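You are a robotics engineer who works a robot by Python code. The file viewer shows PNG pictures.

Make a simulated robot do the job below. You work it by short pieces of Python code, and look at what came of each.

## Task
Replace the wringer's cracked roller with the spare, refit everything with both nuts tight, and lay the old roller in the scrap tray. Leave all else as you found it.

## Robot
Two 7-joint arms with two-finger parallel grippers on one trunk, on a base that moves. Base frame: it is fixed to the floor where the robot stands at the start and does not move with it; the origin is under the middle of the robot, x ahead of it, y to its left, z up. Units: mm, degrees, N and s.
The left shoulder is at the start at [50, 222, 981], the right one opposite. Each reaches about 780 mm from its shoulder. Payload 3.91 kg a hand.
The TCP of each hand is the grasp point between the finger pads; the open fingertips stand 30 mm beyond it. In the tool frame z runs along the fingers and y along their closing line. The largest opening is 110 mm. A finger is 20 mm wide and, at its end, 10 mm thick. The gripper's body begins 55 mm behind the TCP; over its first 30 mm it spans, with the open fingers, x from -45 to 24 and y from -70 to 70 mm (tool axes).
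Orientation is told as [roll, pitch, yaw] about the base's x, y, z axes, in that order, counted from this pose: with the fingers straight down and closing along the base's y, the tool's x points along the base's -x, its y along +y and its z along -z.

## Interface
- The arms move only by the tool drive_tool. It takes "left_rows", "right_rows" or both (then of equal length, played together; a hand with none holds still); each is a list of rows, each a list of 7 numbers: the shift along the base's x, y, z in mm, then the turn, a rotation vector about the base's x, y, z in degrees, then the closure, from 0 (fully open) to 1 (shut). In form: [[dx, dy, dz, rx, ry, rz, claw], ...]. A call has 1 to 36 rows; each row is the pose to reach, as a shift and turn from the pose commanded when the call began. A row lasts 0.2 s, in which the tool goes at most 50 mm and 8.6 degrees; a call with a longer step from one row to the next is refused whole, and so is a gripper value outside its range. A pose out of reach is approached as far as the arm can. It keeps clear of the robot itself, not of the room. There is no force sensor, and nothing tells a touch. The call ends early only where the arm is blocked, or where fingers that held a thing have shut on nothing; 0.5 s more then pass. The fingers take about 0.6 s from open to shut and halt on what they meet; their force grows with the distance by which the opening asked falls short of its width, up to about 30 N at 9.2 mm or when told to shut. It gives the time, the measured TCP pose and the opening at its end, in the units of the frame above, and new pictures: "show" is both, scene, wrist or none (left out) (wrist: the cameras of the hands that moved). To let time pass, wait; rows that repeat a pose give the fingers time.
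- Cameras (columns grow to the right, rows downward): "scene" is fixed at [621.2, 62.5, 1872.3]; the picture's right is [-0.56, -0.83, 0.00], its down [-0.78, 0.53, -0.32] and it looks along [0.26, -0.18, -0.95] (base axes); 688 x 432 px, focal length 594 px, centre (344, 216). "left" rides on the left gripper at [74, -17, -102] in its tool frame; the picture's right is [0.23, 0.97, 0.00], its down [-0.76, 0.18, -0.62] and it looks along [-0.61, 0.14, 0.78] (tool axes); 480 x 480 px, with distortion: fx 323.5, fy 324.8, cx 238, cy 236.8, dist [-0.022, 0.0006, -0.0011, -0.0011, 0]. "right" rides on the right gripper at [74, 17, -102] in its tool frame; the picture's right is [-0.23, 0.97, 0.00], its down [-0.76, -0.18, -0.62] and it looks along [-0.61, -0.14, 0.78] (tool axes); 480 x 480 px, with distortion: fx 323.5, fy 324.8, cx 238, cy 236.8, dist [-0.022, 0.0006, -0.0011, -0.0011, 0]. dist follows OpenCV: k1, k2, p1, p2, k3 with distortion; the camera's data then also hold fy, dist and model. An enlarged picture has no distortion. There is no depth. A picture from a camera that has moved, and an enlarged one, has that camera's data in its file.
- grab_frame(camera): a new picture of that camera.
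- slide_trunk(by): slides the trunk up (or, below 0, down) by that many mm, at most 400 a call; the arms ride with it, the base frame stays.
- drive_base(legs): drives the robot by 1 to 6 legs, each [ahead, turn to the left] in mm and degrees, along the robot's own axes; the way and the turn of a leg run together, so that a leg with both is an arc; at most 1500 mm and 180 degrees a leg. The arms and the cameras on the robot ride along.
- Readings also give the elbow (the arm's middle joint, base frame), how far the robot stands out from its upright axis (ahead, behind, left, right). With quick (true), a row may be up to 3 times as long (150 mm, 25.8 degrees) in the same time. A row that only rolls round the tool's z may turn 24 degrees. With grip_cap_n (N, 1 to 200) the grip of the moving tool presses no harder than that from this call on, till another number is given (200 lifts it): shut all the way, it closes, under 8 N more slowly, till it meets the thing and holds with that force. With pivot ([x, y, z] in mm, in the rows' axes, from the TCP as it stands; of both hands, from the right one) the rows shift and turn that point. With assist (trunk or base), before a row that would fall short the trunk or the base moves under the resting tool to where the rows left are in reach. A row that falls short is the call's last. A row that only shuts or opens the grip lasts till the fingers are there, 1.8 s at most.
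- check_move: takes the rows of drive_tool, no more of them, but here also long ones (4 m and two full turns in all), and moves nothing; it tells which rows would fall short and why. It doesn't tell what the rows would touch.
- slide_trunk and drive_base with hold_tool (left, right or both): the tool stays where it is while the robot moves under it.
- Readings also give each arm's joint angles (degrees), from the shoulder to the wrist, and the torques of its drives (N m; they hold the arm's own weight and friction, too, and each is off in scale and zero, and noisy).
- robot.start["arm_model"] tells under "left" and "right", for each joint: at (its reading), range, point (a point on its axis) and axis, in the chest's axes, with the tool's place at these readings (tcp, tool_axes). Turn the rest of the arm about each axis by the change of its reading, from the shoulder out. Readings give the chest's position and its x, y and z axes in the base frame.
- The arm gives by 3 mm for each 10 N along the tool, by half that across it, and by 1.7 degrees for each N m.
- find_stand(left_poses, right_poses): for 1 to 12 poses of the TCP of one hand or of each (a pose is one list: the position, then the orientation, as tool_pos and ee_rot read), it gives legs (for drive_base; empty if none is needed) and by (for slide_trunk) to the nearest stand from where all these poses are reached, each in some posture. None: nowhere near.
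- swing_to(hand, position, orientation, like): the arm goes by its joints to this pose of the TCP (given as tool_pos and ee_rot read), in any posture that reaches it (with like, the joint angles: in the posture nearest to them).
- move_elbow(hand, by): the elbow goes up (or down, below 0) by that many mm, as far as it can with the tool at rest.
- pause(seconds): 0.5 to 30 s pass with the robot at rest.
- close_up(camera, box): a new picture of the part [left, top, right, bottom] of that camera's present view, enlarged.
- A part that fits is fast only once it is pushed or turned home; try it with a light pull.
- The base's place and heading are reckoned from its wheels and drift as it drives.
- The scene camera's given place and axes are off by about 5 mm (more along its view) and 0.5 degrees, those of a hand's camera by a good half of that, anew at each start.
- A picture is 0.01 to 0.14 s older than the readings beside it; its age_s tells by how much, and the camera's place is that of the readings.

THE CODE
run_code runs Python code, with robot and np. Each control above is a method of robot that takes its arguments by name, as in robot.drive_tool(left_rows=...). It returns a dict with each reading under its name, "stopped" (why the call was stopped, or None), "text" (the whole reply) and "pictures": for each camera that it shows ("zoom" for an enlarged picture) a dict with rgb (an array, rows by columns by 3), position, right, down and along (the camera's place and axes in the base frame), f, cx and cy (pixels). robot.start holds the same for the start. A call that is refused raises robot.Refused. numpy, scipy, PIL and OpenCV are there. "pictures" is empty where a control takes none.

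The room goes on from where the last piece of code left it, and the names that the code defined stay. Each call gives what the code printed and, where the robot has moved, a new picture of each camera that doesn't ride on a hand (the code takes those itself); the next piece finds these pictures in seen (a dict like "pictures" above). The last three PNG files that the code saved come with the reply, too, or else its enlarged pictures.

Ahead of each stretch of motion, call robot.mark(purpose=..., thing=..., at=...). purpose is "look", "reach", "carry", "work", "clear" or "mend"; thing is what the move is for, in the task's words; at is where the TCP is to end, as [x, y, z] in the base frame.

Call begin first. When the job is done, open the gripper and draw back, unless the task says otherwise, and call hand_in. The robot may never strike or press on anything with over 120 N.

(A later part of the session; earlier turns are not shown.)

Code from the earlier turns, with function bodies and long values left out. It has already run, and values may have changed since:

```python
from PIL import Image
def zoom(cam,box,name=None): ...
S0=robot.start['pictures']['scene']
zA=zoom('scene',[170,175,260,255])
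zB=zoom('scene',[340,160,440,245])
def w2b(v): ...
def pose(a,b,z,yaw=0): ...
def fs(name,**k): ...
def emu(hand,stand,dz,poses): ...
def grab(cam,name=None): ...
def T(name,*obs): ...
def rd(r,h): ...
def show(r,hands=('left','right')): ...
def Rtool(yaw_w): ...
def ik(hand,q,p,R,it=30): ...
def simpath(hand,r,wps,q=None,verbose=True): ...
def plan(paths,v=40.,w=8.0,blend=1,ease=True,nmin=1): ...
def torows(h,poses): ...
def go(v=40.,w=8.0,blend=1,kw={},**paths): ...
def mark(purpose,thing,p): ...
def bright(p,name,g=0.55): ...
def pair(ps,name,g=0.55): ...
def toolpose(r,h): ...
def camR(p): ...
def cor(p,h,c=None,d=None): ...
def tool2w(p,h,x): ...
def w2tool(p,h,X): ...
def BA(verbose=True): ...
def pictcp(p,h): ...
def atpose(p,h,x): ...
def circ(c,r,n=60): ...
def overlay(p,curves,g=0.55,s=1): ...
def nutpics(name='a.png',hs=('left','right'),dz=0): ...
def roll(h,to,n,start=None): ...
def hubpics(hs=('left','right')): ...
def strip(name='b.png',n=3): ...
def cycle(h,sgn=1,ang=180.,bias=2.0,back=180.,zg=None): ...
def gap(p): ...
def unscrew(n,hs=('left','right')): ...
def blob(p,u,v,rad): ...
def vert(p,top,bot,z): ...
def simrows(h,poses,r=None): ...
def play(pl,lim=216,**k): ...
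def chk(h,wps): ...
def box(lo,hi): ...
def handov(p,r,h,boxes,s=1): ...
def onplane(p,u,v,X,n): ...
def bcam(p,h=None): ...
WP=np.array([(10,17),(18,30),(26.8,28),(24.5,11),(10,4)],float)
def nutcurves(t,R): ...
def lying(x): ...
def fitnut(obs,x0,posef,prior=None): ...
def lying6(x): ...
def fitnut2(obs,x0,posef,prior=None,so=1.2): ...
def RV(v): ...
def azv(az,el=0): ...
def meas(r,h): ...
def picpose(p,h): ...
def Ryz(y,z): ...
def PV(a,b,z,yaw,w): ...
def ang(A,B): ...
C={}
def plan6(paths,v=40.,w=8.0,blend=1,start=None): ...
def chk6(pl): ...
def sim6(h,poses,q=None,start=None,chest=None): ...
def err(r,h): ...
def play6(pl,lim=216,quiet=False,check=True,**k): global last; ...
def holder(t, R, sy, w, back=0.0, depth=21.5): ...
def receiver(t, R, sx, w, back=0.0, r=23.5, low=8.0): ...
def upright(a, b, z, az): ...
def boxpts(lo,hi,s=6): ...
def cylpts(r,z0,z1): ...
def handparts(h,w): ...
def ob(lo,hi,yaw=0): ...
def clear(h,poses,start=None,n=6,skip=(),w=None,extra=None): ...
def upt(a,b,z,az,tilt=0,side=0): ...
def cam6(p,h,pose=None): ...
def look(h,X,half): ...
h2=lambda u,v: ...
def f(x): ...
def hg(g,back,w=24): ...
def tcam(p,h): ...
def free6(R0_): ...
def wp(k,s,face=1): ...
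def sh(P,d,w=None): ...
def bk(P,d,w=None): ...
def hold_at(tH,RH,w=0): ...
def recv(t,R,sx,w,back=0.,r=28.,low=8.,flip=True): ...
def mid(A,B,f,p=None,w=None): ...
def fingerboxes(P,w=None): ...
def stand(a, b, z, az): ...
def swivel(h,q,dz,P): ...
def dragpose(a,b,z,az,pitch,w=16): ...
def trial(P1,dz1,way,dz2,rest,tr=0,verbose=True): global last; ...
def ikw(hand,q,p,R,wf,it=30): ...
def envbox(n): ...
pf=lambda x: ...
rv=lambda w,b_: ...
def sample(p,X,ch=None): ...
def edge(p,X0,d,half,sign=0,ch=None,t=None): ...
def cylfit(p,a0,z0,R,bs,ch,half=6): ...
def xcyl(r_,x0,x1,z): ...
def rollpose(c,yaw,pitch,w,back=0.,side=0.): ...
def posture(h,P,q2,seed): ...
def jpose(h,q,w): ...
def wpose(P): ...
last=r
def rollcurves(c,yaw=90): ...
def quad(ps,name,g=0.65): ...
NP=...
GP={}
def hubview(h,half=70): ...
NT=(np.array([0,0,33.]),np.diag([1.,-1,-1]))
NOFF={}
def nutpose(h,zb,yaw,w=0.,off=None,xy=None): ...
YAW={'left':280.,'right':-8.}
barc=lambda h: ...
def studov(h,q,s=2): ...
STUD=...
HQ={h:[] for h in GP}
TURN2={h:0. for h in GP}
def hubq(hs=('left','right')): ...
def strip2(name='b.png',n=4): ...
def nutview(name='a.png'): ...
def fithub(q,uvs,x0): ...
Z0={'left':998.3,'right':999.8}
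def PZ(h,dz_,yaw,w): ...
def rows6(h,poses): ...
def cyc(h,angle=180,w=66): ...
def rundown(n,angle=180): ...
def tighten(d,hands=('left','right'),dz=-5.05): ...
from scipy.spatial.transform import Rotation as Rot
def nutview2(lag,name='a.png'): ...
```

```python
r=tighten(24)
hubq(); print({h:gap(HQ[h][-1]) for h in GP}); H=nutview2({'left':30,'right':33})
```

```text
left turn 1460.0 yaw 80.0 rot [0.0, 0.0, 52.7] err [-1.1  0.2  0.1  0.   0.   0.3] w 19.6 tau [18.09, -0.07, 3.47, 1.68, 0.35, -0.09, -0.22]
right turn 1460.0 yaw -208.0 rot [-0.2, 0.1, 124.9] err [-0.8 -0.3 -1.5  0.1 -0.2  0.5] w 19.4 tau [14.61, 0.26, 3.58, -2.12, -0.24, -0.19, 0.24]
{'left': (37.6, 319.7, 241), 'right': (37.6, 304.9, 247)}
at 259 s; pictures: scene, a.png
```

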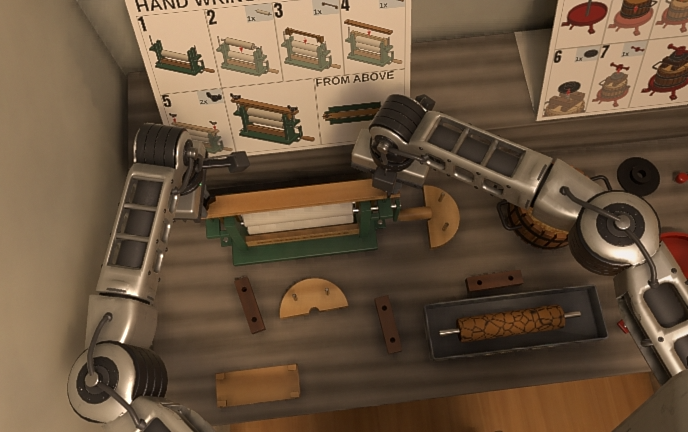

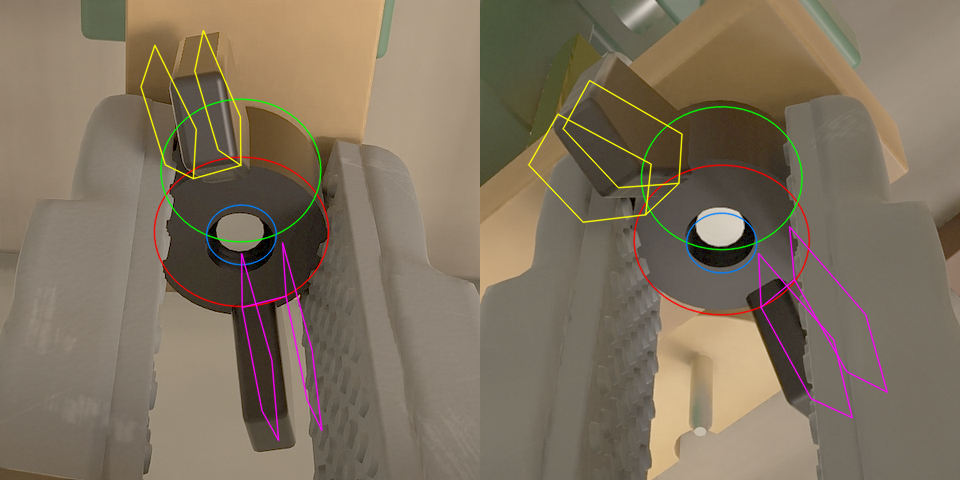

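```python
r=tighten(16)
hubq(); print({h:gap(HQ[h][-1]) for h in GP}); H=nutview2({'left':28,'right':28})
```

```text
left turn 1476.0 yaw 64.0 rot [0.1, -0.1, 37.1] err [-1.1 -0.3 -0.2  0.1  0.   0.7] w 20.7 tau [18.41, -0.12, 3.71, 0.59, 0.02, -0.35, -0.28]
right turn 1476.0 yaw -224.0 rot [-0.2, 0.1, 109.1] err [-0.6 -0.4 -1.5  0.1 -0.2  0.7] w 20.5 tau [14.26, 0.44, 3.72, -1.26, 0.18, 0.12, 0.4]
{'left': (72.6, 298.2, 237), 'right': (37.3, 308.3, 241)}
at 260 s; pictures: scene, a.png
```

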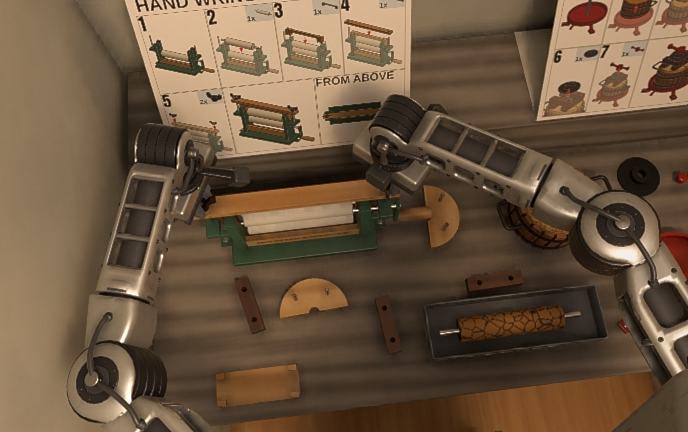

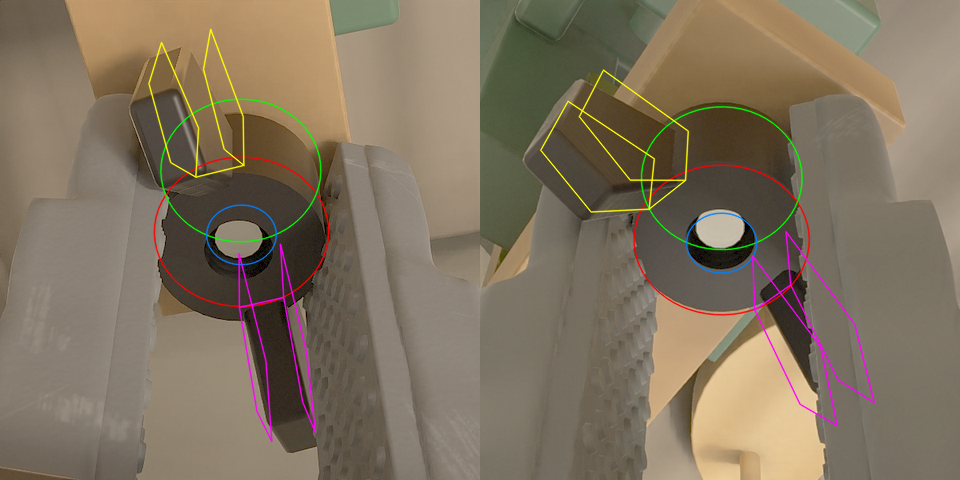

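```python
r=tighten(8)
H=nutview2({'left':36,'right':36})
```

```text
left turn 1484.0 yaw 56.0 rot [0.2, 0.0, 31.0] err [0.3 0.  0.4 0.1 0.2 2.6] w 22.0 tau [17.82, -0.39, 3.54, 1.87, 0.03, -0.15, -0.99]
right turn 1484.0 yaw -232.0 rot [-0.2, 0.1, 104.0] err [-0.6 -0.5 -1.5  0.1 -0.2  3.6] w 22.3 tau [13.55, 0.76, 3.95, -2.24, 0.59, -0.09, 1.75]
at 260 s; pictures: scene, a.png
```

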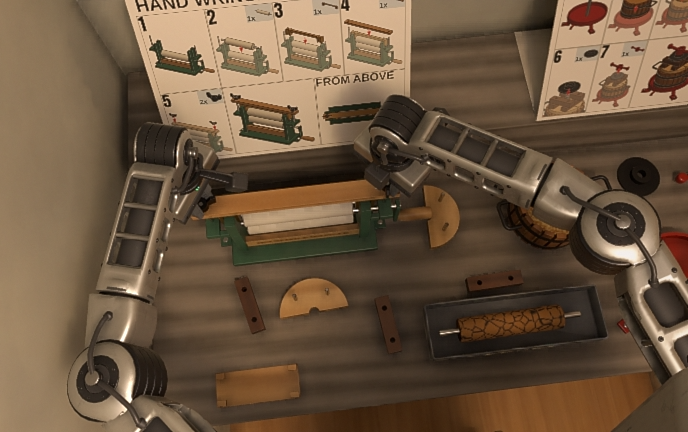

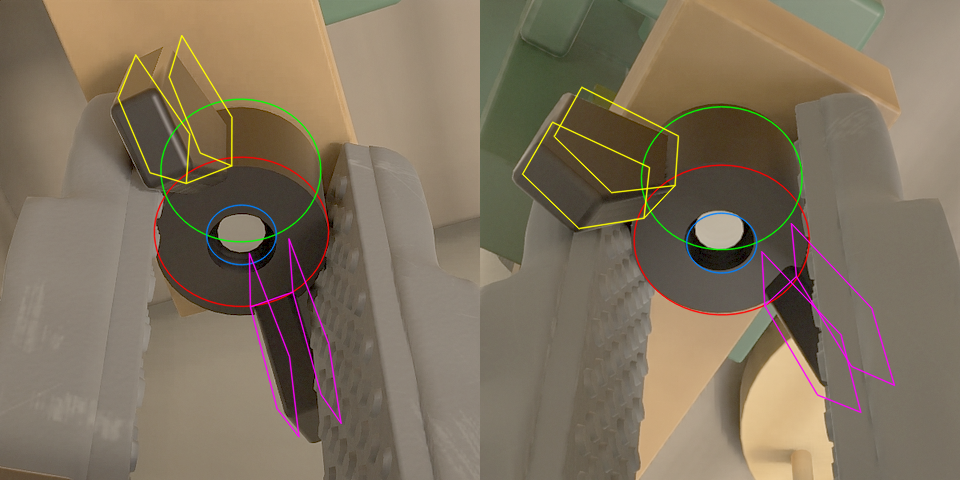

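```python
def retreat(Lm,Le,Re):
    L=[PZ('left',-5.05,YAW['left']+3,48),PZ('left',55,YAW['left']+3,48),PV(*Lm,48),PV(*Le,48)]
    R0=PZ('right',55,YAW['right']+4,48)
    Rm=(R0[0]*0.5+np.array(Re[:3])*0.5)
    R=[PZ('right',-5.05,YAW['right']+4,48),R0,PV(*Rm,(YAW['right']+4+Re[3])/2,48),PV(*Re,48)]
    return L,R
for Lm,Le in [((-50,40,1075,59),(-190,-30,1080,59)),((-60,40,1075,59),(-200,0,1080,59)),((-60,20,1075,59),(-160,-60,1080,59)),((-50,40,1070,59),(-130,-60,1080,59))]:
    L,R=retreat(Lm,Le,(-190,-400,1080,-200))
    els,qs,e=sim6('left',L); print(Lm,Le,'elbow b max',els[:,1].max().round(),els[-1].round(),qs[-1].round(),e)
els,qs,e=sim6('right',R); print(els[-1],qs[-1],e)
print(w2b(last['left_elbow']))
```

```text
(-50, 40, 1075, 59) (-190, -30, 1080, 59) elbow b max 231.0 [-298.  230. 1205.] [ 79.  50. -71. 124. -90. 103. -49.] 6.805731978891042e-06
(-60, 40, 1075, 59) (-200, 0, 1080, 59) elbow b max 252.0 [-326.  252. 1209.] [ 79.  57. -70. 127. -89. 102. -53.] 4.51127867887486e-06
(-60, 20, 1075, 59) (-160, -60, 1080, 59) elbow b max 217.0 [-268.  199. 1203.] [ 80.  41. -72. 116. -92. 103. -50.] 6.601637537960549e-06
(-50, 40, 1070, 59) (-130, -60, 1080, 59) elbow b max 216.0 [-260.  189. 1205.] [ 81.  39. -72. 109. -93. 103. -54.] 7.001941498457889e-06
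[-298.7 -667.1 1282.7] [ 105.7   56.5 -100.5  127.5  -81.6   86.9   91.8] 7.530933652802336e-06
[-279.8  209.7 1189. ]
at 260 s; pictures: none, as the robot has not moved
```

```python
print(w2b([621.2,62.5,1872.3]))
for Lm,Le in [((-35,20,1060,59),(-200,-100,1070,59)),((-35,20,1060,59),(-215,-110,1070,59)),((-30,30,1060,59),(-200,-80,1065,59))]:
    L,R=retreat(Lm,Le,(-170,-420,1080,-210))
    pl=plan6({'left':L,'right':R},v=[20,22,38,38],blend=0.7)
    els,qs,e=sim6('left',pl['left']); print(Lm,Le,len(pl['left']),'elbow b max',els[:,1].max().round(1),els[-1].round(),qs[-1].round(),e)
L,R=retreat((-35,20,1060,59),(-200,-100,1070,59),(-170,-420,1080,-210))
# let the fingers open fully before the rise
pl0={'left':[L[0],L[0]],'right':[R[0],R[0]]}
pl1=plan6({'left':L[1:],'right':R[1:]},v=[22,38,38],blend=0.7,start={'left':L[0],'right':R[0]})
pl={h:pl0[h]+pl1[h] for h in pl0}
for h in pl:
    for x in pl[h]: print(h,x[0].round(1),round(x[2]))
    clear(h,pl[h][4:],start=pl[h][3])
print(chk6(pl))
```

```text
[-347.4  -39.3 1872.3]
(-35, 20, 1060, 59) (-200, -100, 1070, 59) 15 elbow b max 212.4 [-252.  176. 1194.] [ 79.  36. -73. 123. -92. 103. -38.] 1.3297170921449488e-06
(-35, 20, 1060, 59) (-215, -110, 1070, 59) 16 elbow b max 212.4 [-248.  169. 1193.] [ 79.  34. -74. 125. -92. 104. -34.] 1.175909909210632e-06
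(-30, 30, 1060, 59) (-200, -80, 1065, 59) 15 elbow b max 212.2 [-266.  194. 1193.] [ 78.  40. -73. 124. -93. 103. -40.] 1.3150221715101334e-06
left [  1.8 151.5 993.2] 48
left [  1.8 151.5 993.2] 48
left [   1.8  151.5 1000.9] 48
left [   1.8  151.5 1020.9] 48
left [   1.7  150.9 1042. ] 48
left [  -2.6  135.7 1053.6] 48
left [ -11.   105.6 1055.6] 48
left [ -19.6   74.9 1057.2] 48
left [ -28.2   44.2 1058.8] 48
left [ -43.4   16.3 1060.4] 48
left [ -71.4   -6.4 1062.2] 48
left [-101.4  -28.3 1064. ] 48
left [-131.4  -50.1 1065.8] 48
left [-161.4  -72.  1067.7] 48
left [-189.3  -92.2 1069.4] 48
left [-200. -100. 1070.] 48
left clearances [(28.3, 'finger+1', 'studL'), (36.9, 'finger+1', 'topbar'), (51.9, 'finger-1', 'bearing'), (65.9, 'finger-1', 'postL'), (77.4, 'finger-1', 'rollers'), (92.0, 'finger-1', 'stubs')]
right [  -0.5 -151.6  994.8] 48
right [  -0.5 -151.6  994.8] 48
right [  -0.5 -151.6 1002.4] 48
right [  -0.5 -151.6 1022.4] 48
right [  -0.9 -152.2 1043.5] 48
right [ -10.7 -167.8 1055.8] 48
right [ -30.1 -198.4 1059.2] 48
right [ -49.9 -229.8 1062.1] 48
right [ -69.7 -261.1 1065.1] 48
right [ -88.1 -290.3 1067.8] 48
right [-103.9 -315.4 1070.2] 48
right [-119.4 -339.8 1072.5] 48
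right [-134.8 -364.2 1074.8] 48
right [-150.2 -388.6 1077.1] 48
right [-164.5 -411.3 1079.2] 48
right [-170. -420. 1080.] 48
right clearances [(29.6, 'finger-1', 'studR'), (38.4, 'finger+1', 'topbar'), (52.6, 'finger-1', 'bearing'), (67.4, 'finger-1', 'postR'), (78.0, 'finger-1', 'rollers'), (93.4, 'finger-1', 'stubs')]
every row is in reach
at 260 s; pictures: scene
```

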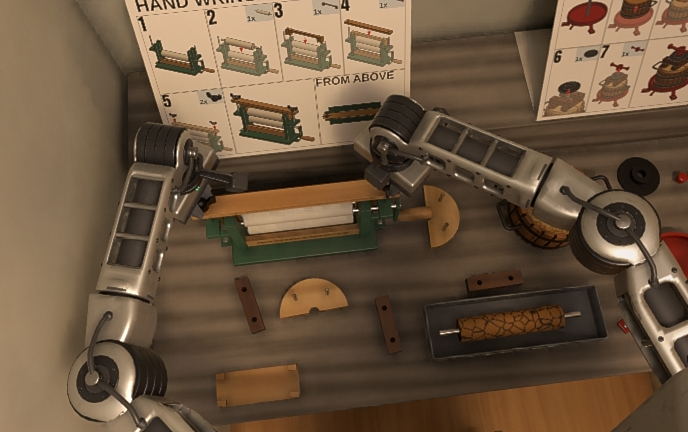

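```python
L=[PZ('left',-5.05,YAW['left'],56),PZ('left',55,YAW['left'],60),PV(-35,20,1060,YAW['left'],60),PV(-200,-100,1070,YAW['left'],60)]
R0=PZ('right',55,YAW['right'],60); Re=np.array([-170,-420,1080.])
R=[PZ('right',-5.05,YAW['right'],56),R0,PV(*(R0[0]*0.6+Re*0.4),YAW['right'],60),PV(*Re,YAW['right'],60)]
pl1=plan6({'left':L[1:],'right':R[1:]},v=[22,38,38],blend=0.7,start={'left':L[0],'right':R[0]})
pl={'left':[L[0]]+pl1['left'],'right':[R[0]]+pl1['right']}
mark('clear','both nuts',L[-1][0])
r=play6(pl)
z1=zoom('scene',[170,150,470,290]); z2=zoom('scene',[170,175,260,255]); z3=zoom('scene',[340,160,440,245])
pair([z1],'a.png',0.7); pair([zA,z2],'b.png',0.6); pair([zB,z3],'c.png',0.6)
```

```text
left t 263.9 cmd [-200. -100. 1070.] err [-0.8 -0.7  1.   0.1 -0.1  0. ] width 58.7 elbow [-250.3  177.5 1209.9]
    q [82.3, 36.2, -76.6, 122.5, -90.5, 100.9, -40.2] tau [12.78, -0.34, 3.94, -0.84, 0.11, -0.19, 0.01]
right t 263.9 cmd [-170. -420. 1080.] err [-2.6  1.4 -1.3 -0.  -0.1  0. ] width 59.3 elbow [-309.  -672.8 1291.3]
    q [110.0, 58.3, -105.8, 123.8, -80.8, 85.3, 117.5] tau [8.06, -1.93, 5.18, -1.55, 0.11, 0.07, -0.04]
at 264 s; pictures: scene, a.png, b.png, c.png
```

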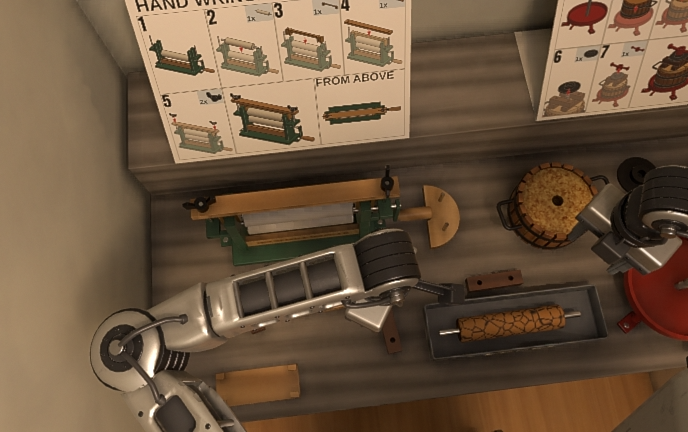

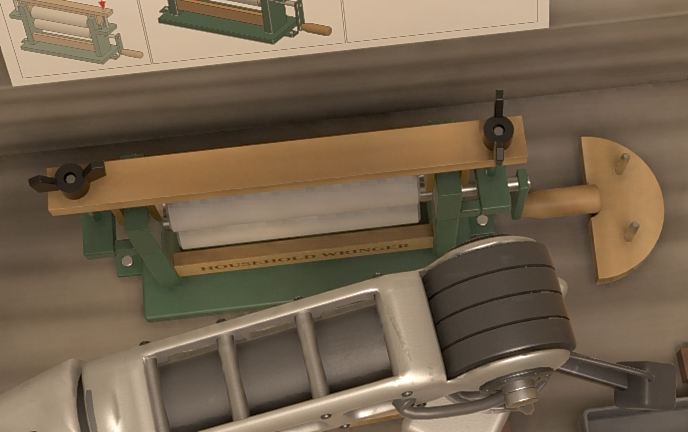

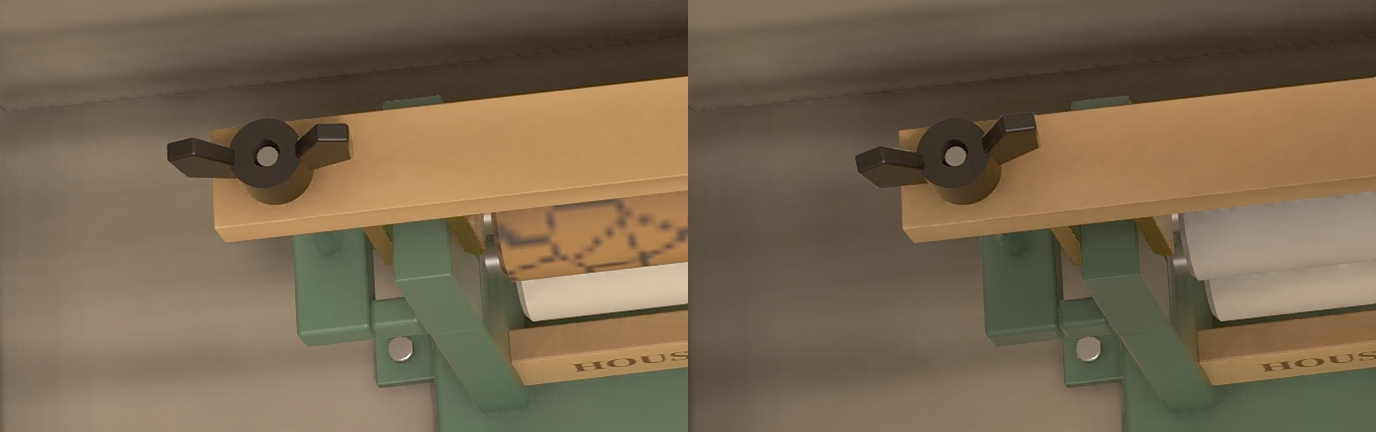

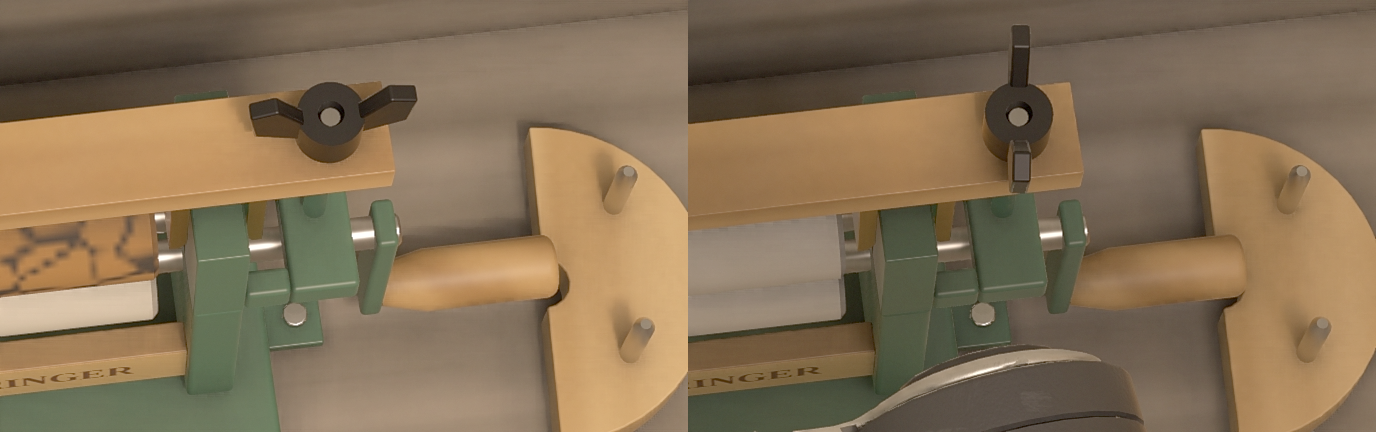

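```python
s=grab('scene'); zt=zoom('scene',[410,265,620,385])
pair([S0,s],'a.png',0.7); pair([zt],'b.png',0.7); pair([grab('left'),grab('right')],'c.png',0.7)
```

```text
at 264 s; pictures: a.png, b.png, c.png
```

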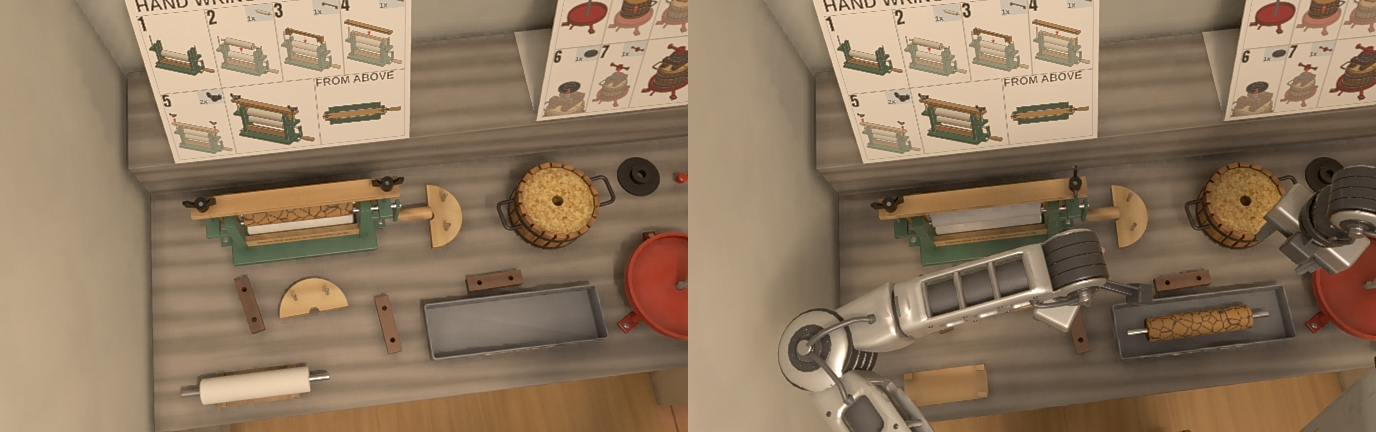

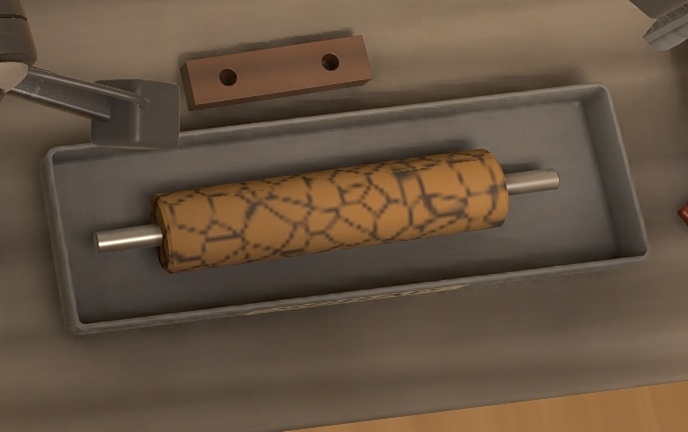

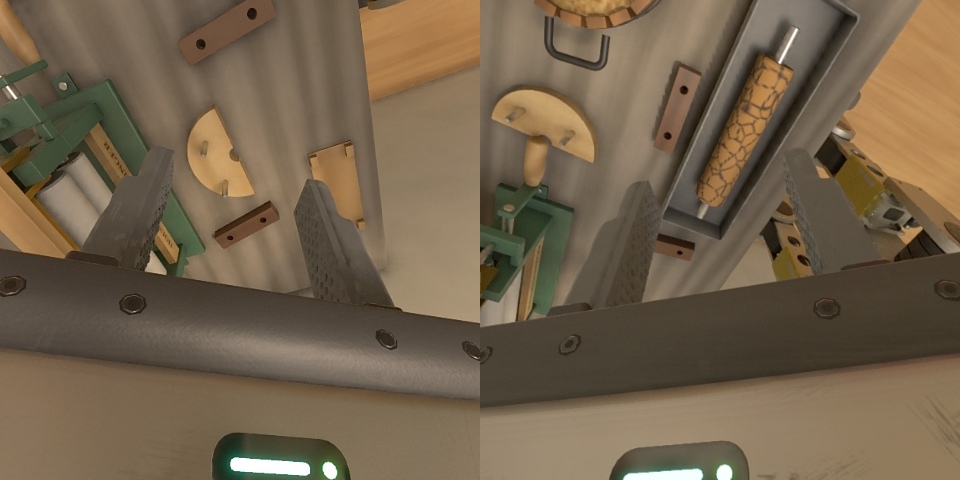

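Request:
hand_in()

```text
Handed in.
```

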